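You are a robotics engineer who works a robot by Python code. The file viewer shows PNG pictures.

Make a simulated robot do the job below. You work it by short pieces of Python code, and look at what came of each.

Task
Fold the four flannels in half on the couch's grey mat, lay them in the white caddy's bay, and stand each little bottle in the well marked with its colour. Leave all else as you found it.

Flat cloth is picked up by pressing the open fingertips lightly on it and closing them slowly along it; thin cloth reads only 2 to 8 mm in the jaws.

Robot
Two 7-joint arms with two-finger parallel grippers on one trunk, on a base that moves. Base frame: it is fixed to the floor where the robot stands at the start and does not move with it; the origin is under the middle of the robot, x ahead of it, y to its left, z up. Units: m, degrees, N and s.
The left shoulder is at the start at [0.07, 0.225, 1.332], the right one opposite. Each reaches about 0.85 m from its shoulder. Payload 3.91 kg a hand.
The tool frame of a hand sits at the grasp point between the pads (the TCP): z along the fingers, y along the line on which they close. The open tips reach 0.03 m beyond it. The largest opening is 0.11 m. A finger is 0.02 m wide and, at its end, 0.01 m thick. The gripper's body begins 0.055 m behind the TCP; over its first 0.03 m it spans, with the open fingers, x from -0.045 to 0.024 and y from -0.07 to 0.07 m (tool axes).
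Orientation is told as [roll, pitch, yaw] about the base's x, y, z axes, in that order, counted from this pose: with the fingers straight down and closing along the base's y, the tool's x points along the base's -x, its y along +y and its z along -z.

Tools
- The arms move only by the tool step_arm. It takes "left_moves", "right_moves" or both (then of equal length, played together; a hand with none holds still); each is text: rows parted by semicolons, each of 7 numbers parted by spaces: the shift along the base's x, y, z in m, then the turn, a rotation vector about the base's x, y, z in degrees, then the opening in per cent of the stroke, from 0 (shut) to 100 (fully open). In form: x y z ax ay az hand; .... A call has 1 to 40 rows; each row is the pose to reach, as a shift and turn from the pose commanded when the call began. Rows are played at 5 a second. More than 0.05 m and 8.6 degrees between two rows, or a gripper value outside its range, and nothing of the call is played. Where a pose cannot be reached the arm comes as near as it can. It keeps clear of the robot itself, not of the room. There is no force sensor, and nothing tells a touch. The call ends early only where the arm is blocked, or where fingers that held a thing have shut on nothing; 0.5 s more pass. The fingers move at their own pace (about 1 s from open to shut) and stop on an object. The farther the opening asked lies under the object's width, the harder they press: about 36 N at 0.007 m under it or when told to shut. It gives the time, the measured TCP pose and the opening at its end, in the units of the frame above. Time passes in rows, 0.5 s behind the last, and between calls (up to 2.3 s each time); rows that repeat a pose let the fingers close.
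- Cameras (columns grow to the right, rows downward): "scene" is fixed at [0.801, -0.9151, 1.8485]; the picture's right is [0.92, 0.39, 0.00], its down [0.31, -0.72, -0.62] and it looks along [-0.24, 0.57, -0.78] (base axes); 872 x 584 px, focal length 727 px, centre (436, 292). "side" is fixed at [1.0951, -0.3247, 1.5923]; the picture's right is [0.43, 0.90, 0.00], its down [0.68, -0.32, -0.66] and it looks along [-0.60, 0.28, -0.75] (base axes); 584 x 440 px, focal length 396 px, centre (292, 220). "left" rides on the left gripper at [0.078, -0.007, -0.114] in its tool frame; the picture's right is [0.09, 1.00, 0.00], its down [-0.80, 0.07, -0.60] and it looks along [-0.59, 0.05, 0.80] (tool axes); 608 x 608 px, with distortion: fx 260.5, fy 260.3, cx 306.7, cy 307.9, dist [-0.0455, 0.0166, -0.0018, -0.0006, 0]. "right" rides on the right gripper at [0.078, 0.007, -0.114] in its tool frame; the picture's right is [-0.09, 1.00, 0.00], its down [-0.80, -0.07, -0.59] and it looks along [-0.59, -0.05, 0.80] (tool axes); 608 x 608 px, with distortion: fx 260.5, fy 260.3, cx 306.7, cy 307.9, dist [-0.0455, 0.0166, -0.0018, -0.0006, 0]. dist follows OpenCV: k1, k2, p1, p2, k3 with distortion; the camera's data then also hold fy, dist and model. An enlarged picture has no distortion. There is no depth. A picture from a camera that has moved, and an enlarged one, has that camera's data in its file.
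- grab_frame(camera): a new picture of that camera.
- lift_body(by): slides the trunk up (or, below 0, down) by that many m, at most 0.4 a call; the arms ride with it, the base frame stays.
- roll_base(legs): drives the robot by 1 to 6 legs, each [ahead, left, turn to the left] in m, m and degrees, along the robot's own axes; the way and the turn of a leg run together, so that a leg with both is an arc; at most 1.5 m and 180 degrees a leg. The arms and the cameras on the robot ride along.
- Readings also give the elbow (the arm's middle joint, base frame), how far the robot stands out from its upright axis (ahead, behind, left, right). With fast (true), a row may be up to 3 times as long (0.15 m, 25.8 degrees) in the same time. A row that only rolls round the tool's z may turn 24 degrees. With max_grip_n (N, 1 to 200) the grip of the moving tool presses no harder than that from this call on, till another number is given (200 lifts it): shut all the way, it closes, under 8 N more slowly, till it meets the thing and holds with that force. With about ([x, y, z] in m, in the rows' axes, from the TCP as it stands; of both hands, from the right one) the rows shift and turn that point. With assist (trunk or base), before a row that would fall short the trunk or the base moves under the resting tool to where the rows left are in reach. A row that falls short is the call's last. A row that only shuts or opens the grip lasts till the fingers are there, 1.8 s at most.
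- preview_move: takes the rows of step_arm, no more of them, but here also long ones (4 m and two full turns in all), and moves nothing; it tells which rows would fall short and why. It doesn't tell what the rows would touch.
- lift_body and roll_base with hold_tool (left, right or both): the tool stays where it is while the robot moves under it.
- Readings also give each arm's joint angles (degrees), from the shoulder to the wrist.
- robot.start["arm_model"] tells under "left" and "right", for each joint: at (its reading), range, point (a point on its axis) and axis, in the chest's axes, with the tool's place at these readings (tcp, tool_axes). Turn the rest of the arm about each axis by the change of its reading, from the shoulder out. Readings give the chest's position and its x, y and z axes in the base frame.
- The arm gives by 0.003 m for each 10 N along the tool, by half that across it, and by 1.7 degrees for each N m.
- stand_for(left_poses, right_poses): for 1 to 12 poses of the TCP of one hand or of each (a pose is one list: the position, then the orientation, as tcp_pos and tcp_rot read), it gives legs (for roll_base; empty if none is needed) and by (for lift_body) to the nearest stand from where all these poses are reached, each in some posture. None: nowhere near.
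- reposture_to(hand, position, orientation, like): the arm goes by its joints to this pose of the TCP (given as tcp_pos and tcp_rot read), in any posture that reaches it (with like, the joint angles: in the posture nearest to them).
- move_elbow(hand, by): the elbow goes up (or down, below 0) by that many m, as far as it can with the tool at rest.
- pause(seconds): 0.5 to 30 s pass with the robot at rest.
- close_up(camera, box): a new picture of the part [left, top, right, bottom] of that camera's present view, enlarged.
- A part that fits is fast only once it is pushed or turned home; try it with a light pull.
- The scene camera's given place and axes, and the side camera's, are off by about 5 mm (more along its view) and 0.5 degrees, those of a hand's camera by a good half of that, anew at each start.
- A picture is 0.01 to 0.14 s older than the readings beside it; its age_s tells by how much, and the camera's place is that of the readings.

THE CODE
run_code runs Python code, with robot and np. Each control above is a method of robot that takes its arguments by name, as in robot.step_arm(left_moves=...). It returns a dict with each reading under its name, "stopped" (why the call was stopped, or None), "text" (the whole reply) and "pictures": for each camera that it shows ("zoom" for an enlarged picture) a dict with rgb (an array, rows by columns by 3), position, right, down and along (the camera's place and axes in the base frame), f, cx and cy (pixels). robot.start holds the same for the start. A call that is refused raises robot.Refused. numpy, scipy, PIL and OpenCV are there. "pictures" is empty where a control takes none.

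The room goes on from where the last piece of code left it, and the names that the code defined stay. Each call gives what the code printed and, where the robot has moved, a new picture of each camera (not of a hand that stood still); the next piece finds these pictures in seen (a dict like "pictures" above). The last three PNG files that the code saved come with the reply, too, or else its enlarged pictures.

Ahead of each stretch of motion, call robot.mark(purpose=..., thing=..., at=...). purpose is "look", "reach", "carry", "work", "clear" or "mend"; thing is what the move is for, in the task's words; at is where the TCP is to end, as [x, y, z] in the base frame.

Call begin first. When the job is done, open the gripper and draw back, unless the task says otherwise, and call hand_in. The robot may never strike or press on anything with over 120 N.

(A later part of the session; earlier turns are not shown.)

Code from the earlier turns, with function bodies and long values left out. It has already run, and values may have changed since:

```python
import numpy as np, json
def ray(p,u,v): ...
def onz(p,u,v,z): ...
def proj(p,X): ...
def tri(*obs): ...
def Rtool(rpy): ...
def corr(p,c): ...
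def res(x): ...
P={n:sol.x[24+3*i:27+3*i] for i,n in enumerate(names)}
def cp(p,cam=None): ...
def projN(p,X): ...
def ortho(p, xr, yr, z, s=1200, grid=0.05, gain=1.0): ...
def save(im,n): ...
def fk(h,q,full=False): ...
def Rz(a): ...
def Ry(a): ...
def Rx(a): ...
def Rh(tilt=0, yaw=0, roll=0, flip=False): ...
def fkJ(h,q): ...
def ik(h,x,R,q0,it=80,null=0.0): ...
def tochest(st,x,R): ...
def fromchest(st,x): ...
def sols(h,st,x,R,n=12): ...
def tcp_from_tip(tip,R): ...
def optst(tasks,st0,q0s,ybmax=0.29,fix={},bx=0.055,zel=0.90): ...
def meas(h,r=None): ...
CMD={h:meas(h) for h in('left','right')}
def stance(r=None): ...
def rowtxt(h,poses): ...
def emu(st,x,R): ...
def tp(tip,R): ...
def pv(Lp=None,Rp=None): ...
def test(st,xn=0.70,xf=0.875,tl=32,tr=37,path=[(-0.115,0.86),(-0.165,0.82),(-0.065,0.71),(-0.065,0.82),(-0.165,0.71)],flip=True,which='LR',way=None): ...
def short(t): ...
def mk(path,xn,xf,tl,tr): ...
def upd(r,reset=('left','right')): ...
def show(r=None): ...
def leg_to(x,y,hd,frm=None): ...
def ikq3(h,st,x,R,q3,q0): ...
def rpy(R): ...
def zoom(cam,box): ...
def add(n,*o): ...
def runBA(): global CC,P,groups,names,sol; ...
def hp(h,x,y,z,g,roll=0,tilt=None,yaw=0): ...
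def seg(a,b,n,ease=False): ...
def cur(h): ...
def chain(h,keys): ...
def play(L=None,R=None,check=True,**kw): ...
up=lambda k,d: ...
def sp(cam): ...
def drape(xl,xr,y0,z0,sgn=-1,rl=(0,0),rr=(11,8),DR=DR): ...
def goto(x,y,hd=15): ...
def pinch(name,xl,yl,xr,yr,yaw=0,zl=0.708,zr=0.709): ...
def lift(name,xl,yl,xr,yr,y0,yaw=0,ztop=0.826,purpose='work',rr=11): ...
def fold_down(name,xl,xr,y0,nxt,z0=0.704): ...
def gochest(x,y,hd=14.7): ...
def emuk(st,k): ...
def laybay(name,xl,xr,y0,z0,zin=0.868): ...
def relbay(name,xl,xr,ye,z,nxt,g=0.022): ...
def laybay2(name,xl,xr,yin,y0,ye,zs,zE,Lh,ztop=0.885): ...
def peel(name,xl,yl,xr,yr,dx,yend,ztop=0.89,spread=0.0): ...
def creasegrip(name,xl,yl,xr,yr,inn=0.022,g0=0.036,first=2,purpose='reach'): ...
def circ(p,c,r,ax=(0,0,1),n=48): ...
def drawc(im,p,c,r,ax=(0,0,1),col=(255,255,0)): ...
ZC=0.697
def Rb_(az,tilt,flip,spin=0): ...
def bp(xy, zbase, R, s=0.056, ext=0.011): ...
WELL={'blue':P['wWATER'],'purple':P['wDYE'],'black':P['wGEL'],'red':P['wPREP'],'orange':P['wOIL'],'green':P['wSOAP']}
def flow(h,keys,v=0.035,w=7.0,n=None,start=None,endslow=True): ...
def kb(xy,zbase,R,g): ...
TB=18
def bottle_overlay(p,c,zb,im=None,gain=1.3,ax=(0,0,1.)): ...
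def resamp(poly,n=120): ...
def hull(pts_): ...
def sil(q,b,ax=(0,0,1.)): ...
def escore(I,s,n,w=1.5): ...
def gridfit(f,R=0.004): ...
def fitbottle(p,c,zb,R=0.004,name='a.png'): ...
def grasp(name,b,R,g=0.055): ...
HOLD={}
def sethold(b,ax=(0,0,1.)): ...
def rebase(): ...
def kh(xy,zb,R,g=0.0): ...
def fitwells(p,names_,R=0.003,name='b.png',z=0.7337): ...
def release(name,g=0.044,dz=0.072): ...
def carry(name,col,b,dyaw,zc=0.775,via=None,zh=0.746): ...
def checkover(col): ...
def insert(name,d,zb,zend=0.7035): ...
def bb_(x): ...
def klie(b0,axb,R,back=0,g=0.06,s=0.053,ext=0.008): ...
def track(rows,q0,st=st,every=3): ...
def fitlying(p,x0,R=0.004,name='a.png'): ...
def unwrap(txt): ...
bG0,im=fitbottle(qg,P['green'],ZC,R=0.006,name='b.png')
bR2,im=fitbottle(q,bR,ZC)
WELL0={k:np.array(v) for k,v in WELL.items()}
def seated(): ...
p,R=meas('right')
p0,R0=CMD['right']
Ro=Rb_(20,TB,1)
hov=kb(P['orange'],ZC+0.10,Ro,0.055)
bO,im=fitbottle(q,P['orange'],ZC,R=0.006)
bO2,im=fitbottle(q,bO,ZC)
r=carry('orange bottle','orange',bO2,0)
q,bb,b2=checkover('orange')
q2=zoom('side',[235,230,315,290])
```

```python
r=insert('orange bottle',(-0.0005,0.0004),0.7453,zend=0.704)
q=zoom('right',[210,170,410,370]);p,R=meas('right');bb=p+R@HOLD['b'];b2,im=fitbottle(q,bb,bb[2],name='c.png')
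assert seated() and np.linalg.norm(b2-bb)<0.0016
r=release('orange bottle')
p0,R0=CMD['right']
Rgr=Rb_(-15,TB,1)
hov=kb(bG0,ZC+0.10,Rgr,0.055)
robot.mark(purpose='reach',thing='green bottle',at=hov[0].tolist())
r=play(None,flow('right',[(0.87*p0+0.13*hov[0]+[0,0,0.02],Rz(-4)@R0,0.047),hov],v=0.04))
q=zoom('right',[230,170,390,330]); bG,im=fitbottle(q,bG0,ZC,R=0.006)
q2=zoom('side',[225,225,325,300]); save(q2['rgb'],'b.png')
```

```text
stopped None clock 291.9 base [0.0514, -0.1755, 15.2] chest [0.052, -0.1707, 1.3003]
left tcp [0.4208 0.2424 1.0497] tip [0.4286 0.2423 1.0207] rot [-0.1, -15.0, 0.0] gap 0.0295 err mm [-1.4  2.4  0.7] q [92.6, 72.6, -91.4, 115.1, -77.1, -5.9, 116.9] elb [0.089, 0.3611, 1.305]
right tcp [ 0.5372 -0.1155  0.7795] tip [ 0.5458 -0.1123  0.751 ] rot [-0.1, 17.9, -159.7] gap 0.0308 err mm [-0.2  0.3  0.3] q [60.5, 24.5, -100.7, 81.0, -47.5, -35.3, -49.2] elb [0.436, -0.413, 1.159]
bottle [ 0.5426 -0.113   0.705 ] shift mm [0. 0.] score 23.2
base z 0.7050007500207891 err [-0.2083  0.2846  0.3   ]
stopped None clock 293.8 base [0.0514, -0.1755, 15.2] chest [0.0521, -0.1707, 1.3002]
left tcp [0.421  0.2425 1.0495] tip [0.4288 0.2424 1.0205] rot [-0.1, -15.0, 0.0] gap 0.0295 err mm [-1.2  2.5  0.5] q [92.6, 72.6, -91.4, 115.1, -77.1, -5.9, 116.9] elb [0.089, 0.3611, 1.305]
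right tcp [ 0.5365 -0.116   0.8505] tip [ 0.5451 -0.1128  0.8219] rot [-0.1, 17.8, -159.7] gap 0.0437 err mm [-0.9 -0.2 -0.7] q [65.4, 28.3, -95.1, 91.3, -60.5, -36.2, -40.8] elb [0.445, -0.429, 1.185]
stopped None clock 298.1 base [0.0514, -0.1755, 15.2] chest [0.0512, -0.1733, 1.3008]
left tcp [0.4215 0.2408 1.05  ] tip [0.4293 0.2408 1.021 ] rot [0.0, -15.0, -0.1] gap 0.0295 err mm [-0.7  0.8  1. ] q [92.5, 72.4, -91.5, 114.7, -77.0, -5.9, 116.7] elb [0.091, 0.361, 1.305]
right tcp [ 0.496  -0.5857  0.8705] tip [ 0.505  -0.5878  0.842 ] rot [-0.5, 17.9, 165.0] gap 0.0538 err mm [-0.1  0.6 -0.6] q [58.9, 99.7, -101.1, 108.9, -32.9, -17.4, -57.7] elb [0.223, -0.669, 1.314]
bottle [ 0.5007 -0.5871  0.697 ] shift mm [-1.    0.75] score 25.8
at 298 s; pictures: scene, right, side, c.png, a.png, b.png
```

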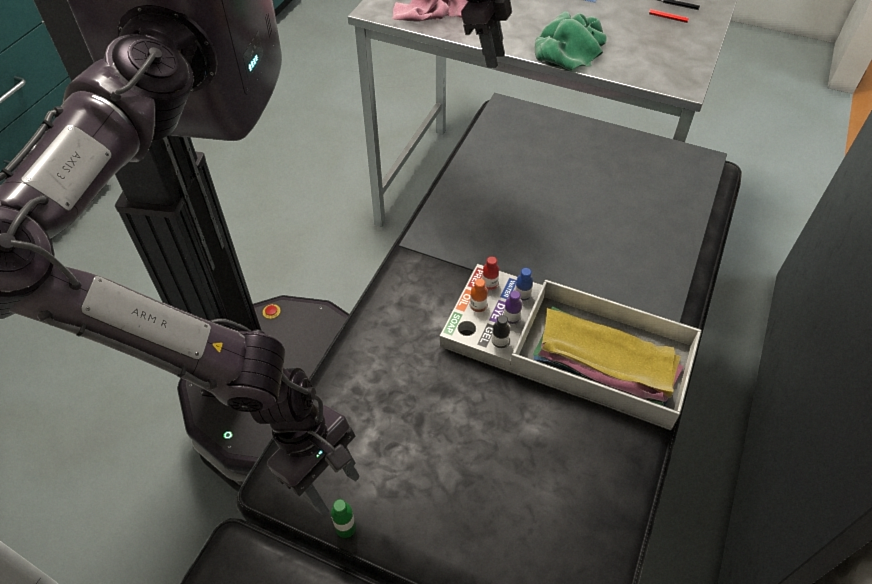

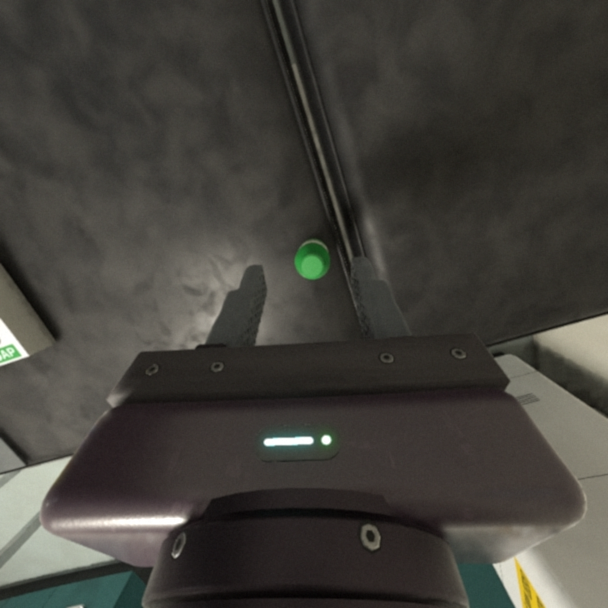

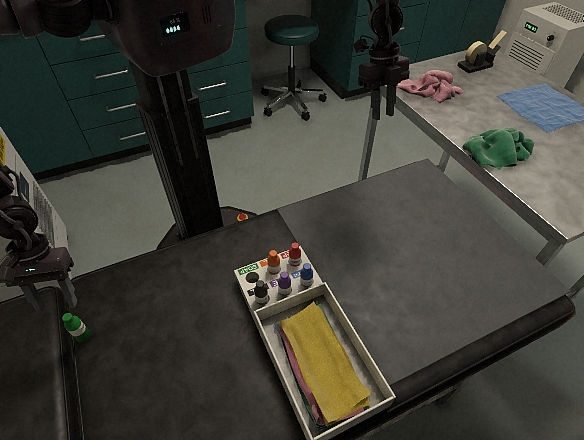

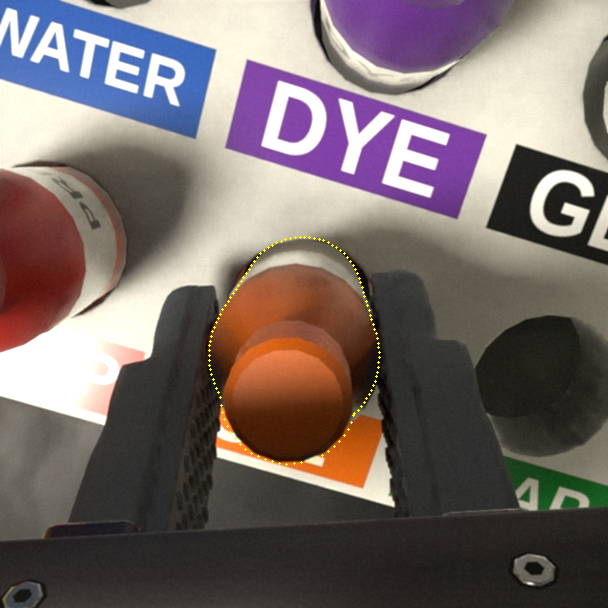

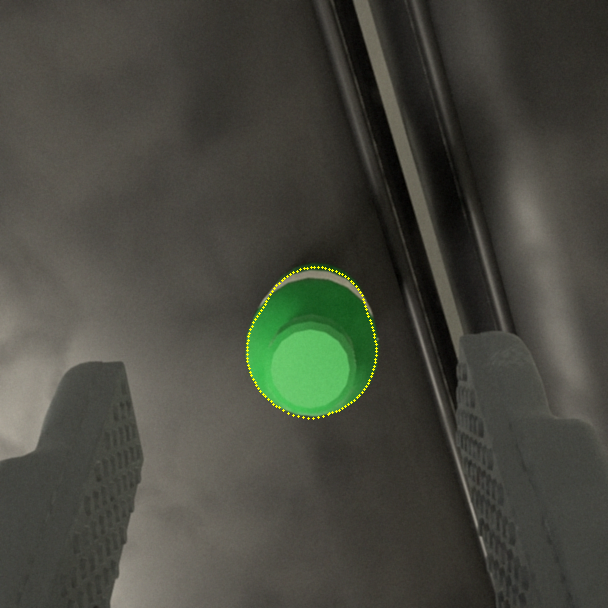

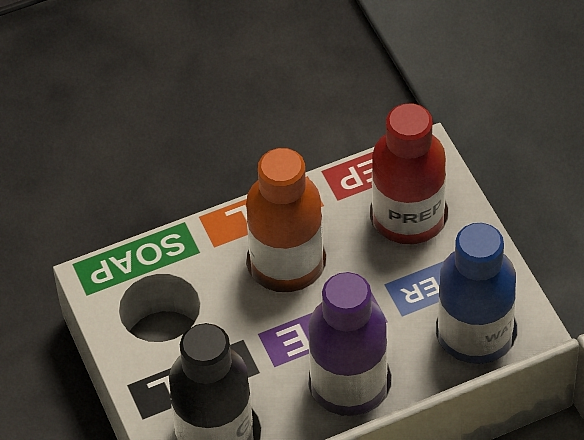

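```python
rebase()
r=grasp('green bottle',bG,Rgr)
q=zoom('right',[210,170,410,370]); bG2,im=fitbottle(q,bG,ZC)
assert 0.029<r['right_finger_gap']<0.033 and np.linalg.norm(bG2-bG)<0.003
WELL['green']=WELL0['green']+[-0.0004,0.0005,0]
r=carry('green bottle','green',bG2,35)
q,bb,b2=checkover('green')
print('well',WELL['green'])
fw=fitwells(q,['green'])
q2=zoom('side',[215,235,295,295]); b3,im=fitbottle(q2,bb,bb[2],name='c.png'); fw2=fitwells(q2,['green'],name=None)
```

```text
stopped None clock 302.1 base [0.0514, -0.1755, 15.2] chest [0.0511, -0.1732, 1.3009]
left tcp [0.4212 0.2409 1.0501] tip [0.429  0.2409 1.0211] rot [0.0, -15.0, -0.1] gap 0.0295 err mm [-1.   0.9  1.1] q [92.5, 72.4, -91.5, 114.8, -77.0, -5.9, 116.7] elb [0.09, 0.361, 1.305]
right tcp [ 0.495  -0.5854  0.7715] tip [ 0.5041 -0.5879  0.743 ] rot [0.1, 18.3, 165.0] gap 0.031 err mm [-0.1  0.2  0.4] q [49.7, 84.6, -107.6, 94.4, -16.9, -17.8, -56.9] elb [0.281, -0.651, 1.266]
bottle [ 0.5027 -0.5866  0.697 ] shift mm [2.  0.5] score 21.1
in hand [-0.016  -0.001   0.0732] [ 0.314   0.0017 -0.9494]
stopped None clock 306.9 base [0.0514, -0.1755, 15.2] chest [0.0521, -0.1713, 1.3014]
left tcp [0.421  0.2422 1.0497] tip [0.4288 0.2421 1.0207] rot [-0.1, -15.0, 0.0] gap 0.0295 err mm [-1.2  2.2  0.7] q [92.4, 72.6, -91.5, 115.0, -76.9, -6.0, 116.8] elb [0.089, 0.361, 1.3059]
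right tcp [ 0.5352 -0.178   0.8203] tip [ 0.544  -0.175   0.7918] rot [0.3, 18.1, -160.2] gap 0.031 err mm [-0.3 -0.8 -0.2] q [61.7, 38.2, -97.4, 95.3, -51.4, -37.3, -49.0] elb [0.427, -0.481, 1.182]
base by hand [ 0.5421 -0.1749  0.7458] axis [0.0022 0.0043 1.    ]
bottle [ 0.5423 -0.1749  0.7458] shift mm [0.25 0.  ] score 23.7
well [ 0.5425 -0.1737  0.7337]
well green [0.5 0.5] 17.5
bottle [ 0.5418 -0.1751  0.7458] shift mm [-0.25 -0.25] score 21.3
well green [0.5  0.25] 20.8
at 307 s; pictures: scene, right, side, a.png, b.png, c.png
```

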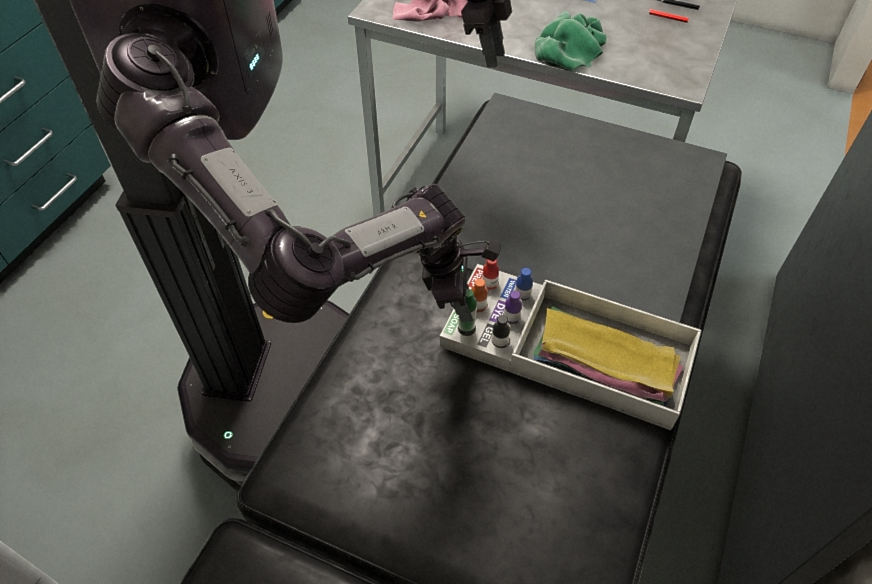

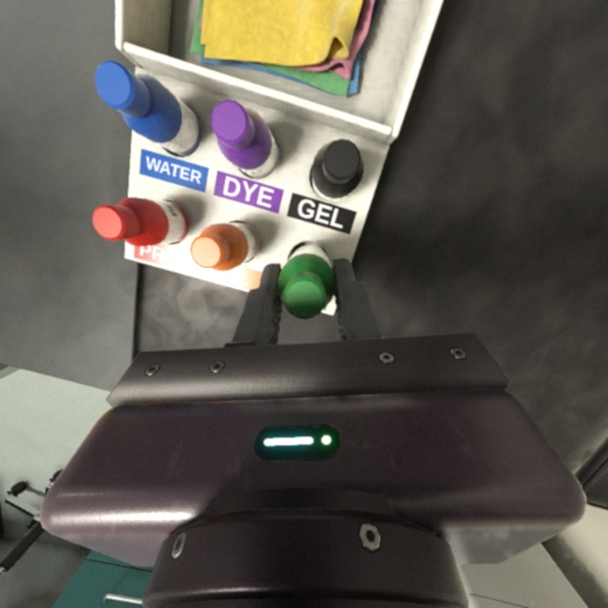

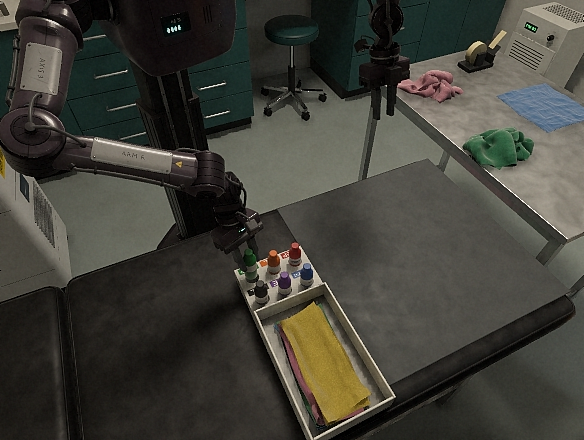

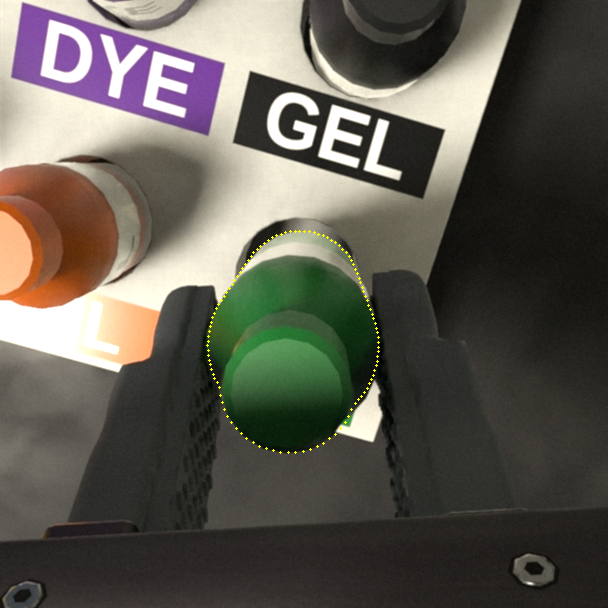

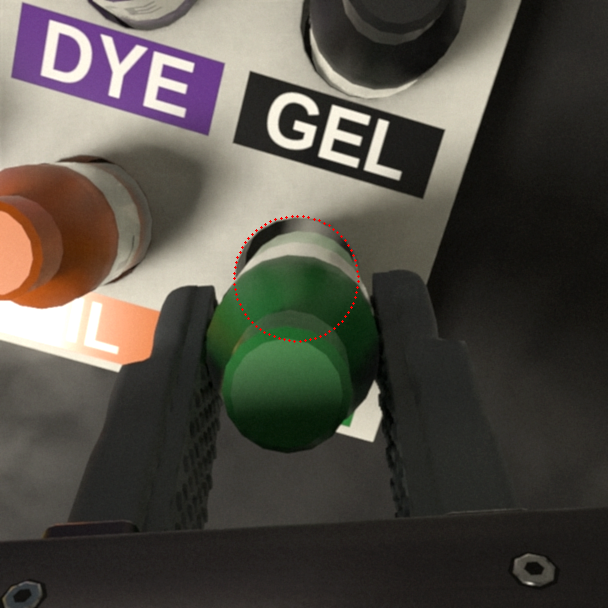

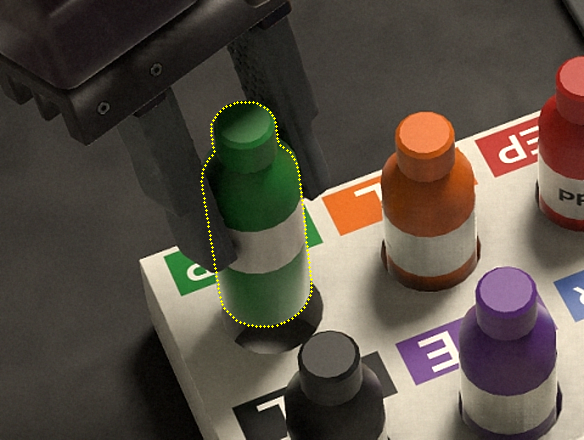

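```python
r=insert('green bottle',(0.0008,0.0016),0.7458,zend=0.704)
q=zoom('right',[210,170,410,370]);p,R=meas('right');bb=p+R@HOLD['b'];b2,im=fitbottle(q,bb,bb[2],name='c.png')
assert seated() and np.linalg.norm(b2-bb)<0.0016
p0,R0=CMD['right'];end=p0+[-0.05,-0.04,0.21]
robot.mark(purpose='clear',thing='green bottle',at=end.tolist())
rows=[(p0,R0,0.044)]+flow('right',[(p0+[0,0,0.04],R0,0.044),(p0+[-0.003,-0.002,0.085],R0,0.045),(end,R0,0.09)],v=0.035,start=(p0,R0,0.044))
pl,Rl_=CMD['left'];n=len(rows)
Lr=[(pl,Rl_,0.03+(0.09-0.03)*max(0,(i-3)/(n-4))) for i in range(n)]
r=play(Lr,rows)
q2=zoom('side',[220,225,330,308]); save(q2['rgb'],'a.png')
q3=zoom('scene',[425,240,725,440]); save(q3['rgb'],'b.png')
```

```text
stopped None clock 308.4 base [0.0514, -0.1755, 15.2] chest [0.0519, -0.1712, 1.3004]
left tcp [0.4208 0.2423 1.0498] tip [0.4286 0.2422 1.0208] rot [-0.1, -15.0, 0.0] gap 0.0295 err mm [-1.4  2.3  0.8] q [92.6, 72.6, -91.5, 115.1, -77.1, -5.9, 116.8] elb [0.089, 0.361, 1.305]
right tcp [ 0.5367 -0.1763  0.7793] tip [ 0.5455 -0.1733  0.7508] rot [0.3, 18.1, -160.2] gap 0.031 err mm [ 0.4 -0.7  0.6] q [59.8, 35.1, -101.6, 88.8, -43.7, -36.0, -52.9] elb [0.427, -0.467, 1.168]
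bottle [ 0.5438 -0.1729  0.7048] shift mm [0.25 0.25] score 20.2
base z 0.7047708263329472 err [ 0.3892 -0.7061  0.6   ]
stopped None clock 312.0 base [0.0514, -0.1755, 15.2] chest [0.0519, -0.1716, 1.3015]
left tcp [0.422  0.2412 1.0497] tip [0.4298 0.2411 1.0207] rot [-0.2, -15.1, 0.0] gap 0.0902 err mm [-0.2  1.2  0.7] q [94.4, 72.5, -93.9, 115.0, -76.1, -5.6, 117.0] elb [0.09, 0.361, 1.309]
right tcp [ 0.4868 -0.2168  0.9882] tip [ 0.4956 -0.2137  0.9597] rot [0.1, 18.1, -160.1] gap 0.0905 err mm [ 0.5 -1.2 -0.5] q [87.1, 49.9, -99.5, 126.6, -75.3, -25.8, -20.6] elb [0.43, -0.528, 1.288]
at 312 s; pictures: scene, right, left, side, c.png, a.png, b.png
```

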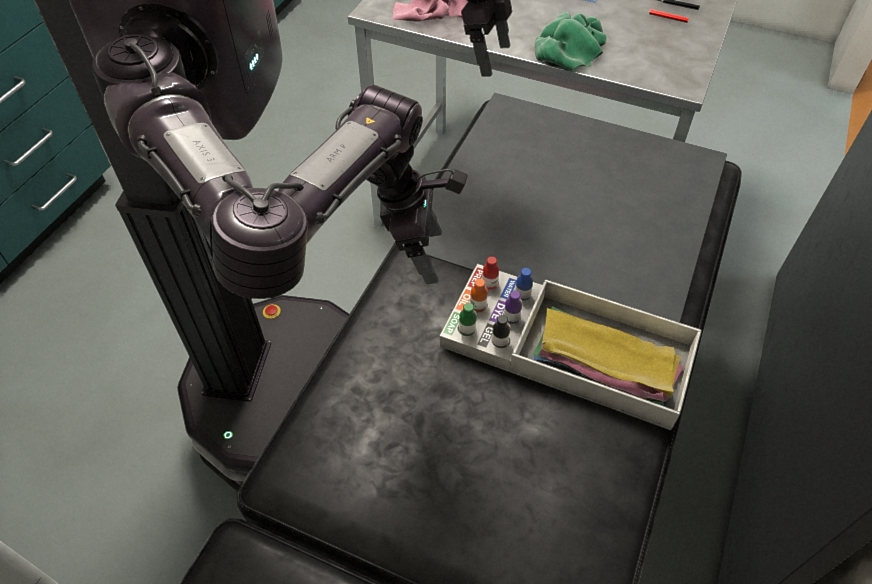

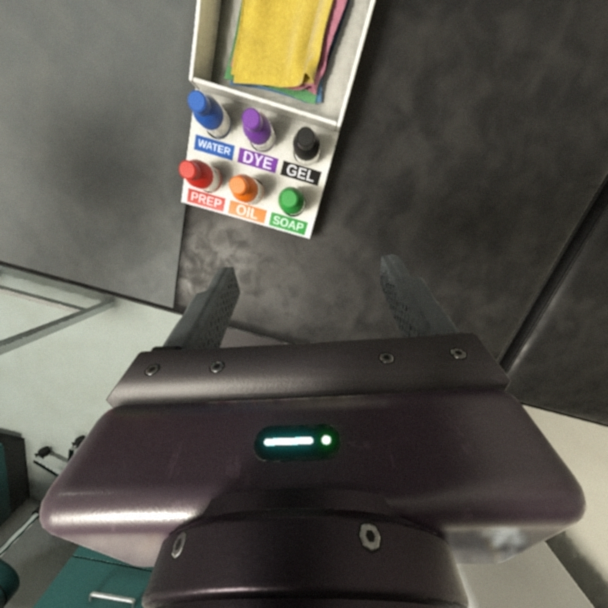

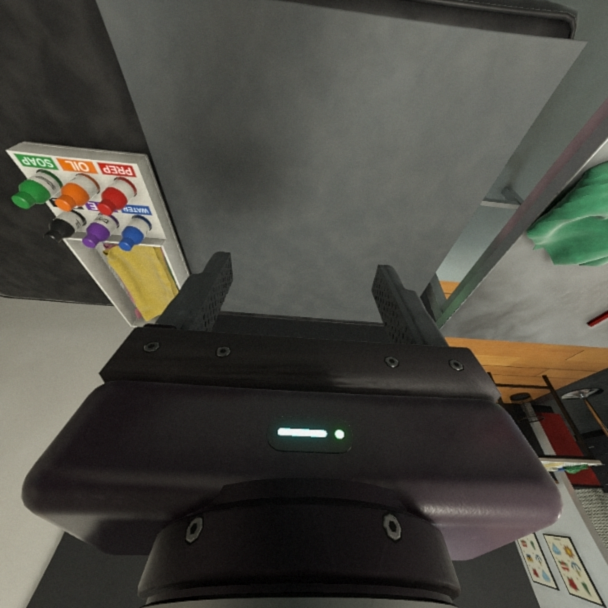

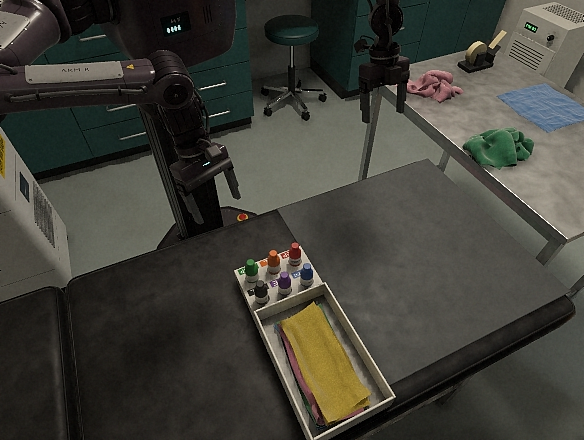

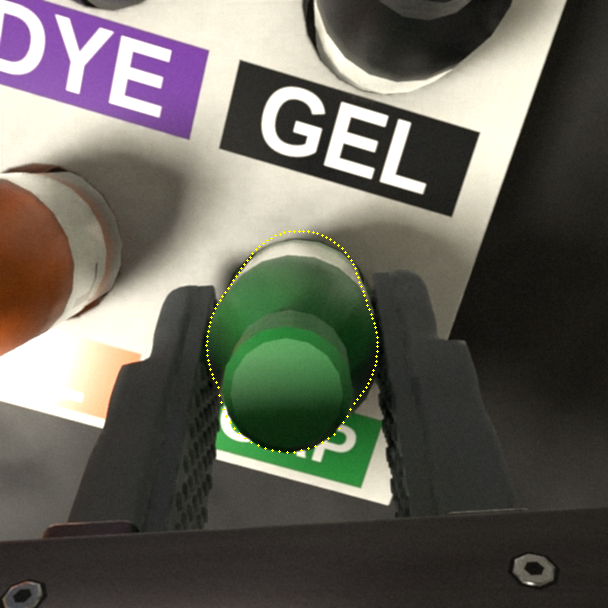

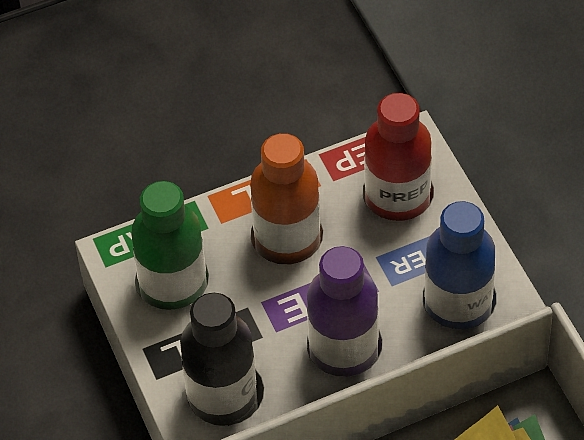

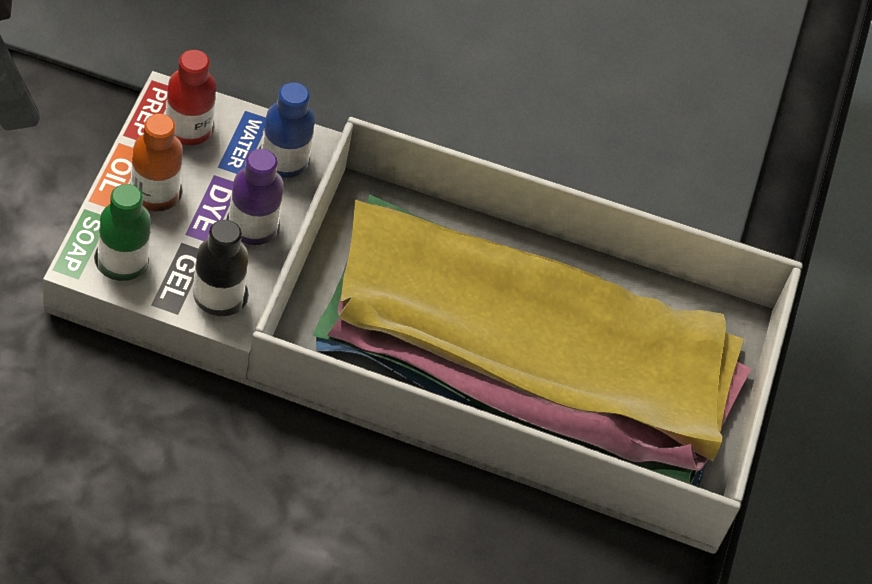

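```python
for cam,nm in(('scene','a.png'),('side','b.png')):
    a=robot.start['pictures'][cam]['rgb'];b=robot.grab_frame(camera=cam)['pictures'][cam]['rgb']
    save(np.hstack([a,b]),nm)
for col in WELL0:
    for pic in (q2,q3):
        b2,im=fitbottle(pic,WELL0[col],0.703,name=None)
```

```text
bottle [ 0.6099 -0.0539  0.703 ] shift mm [-2.25  0.75] score 25.5
bottle [ 0.6119 -0.0519  0.703 ] shift mm [-0.25  2.75] score 20.9
bottle [ 0.609  -0.1138  0.703 ] shift mm [-2.75  0.75] score 24.1
bottle [ 0.61   -0.1128  0.703 ] shift mm [-1.75  1.75] score 21.4
bottle [ 0.6082 -0.1753  0.703 ] shift mm [-3.  -0.5] score 21.5
bottle [ 0.6089 -0.1746  0.703 ] shift mm [-2.25  0.25] score 23.1
bottle [ 0.5411 -0.0531  0.703 ] shift mm [-2.75  1.  ] score 24.7
bottle [ 0.5439 -0.0506  0.703 ] shift mm [0.  3.5] score 23.6
bottle [ 0.5396 -0.1124  0.703 ] shift mm [-3.75  2.  ] score 25.6
bottle [ 0.5421 -0.1099  0.703 ] shift mm [-1.25  4.5 ] score 22.8
bottle [ 0.5412 -0.1735  0.703 ] shift mm [-1.75  0.75] score 21.0
bottle [ 0.5429 -0.1697  0.703 ] shift mm [0.  4.5] score 26.2
at 312 s; pictures: a.png, b.png
```

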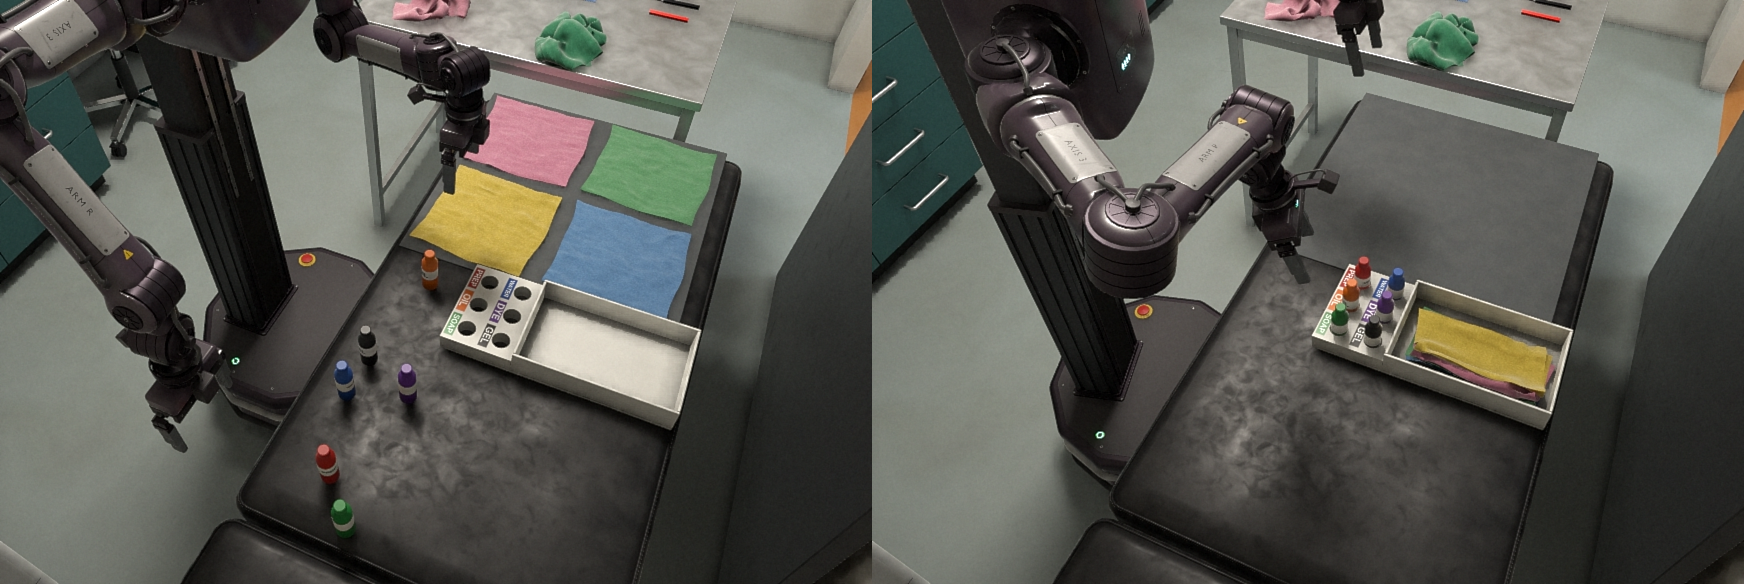

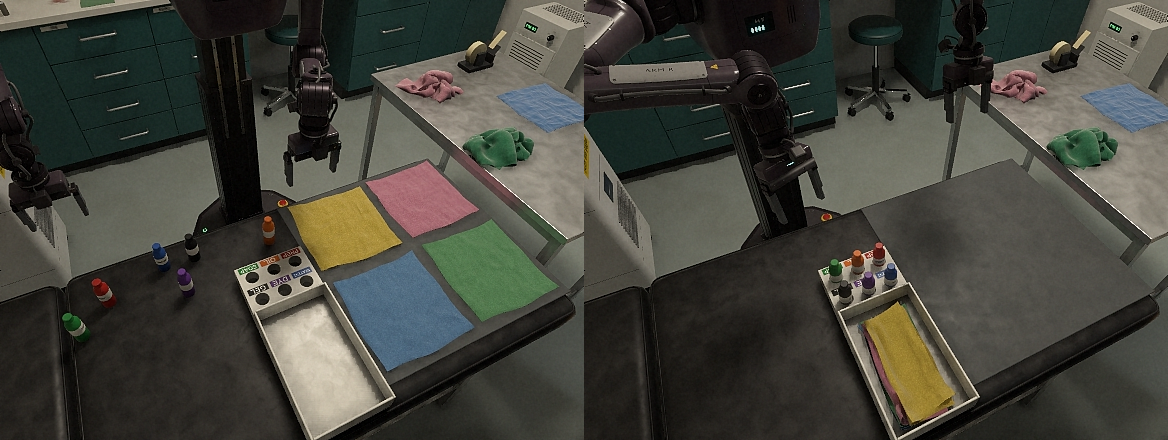

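Request:
hand_in()

```text
Handed in.
```

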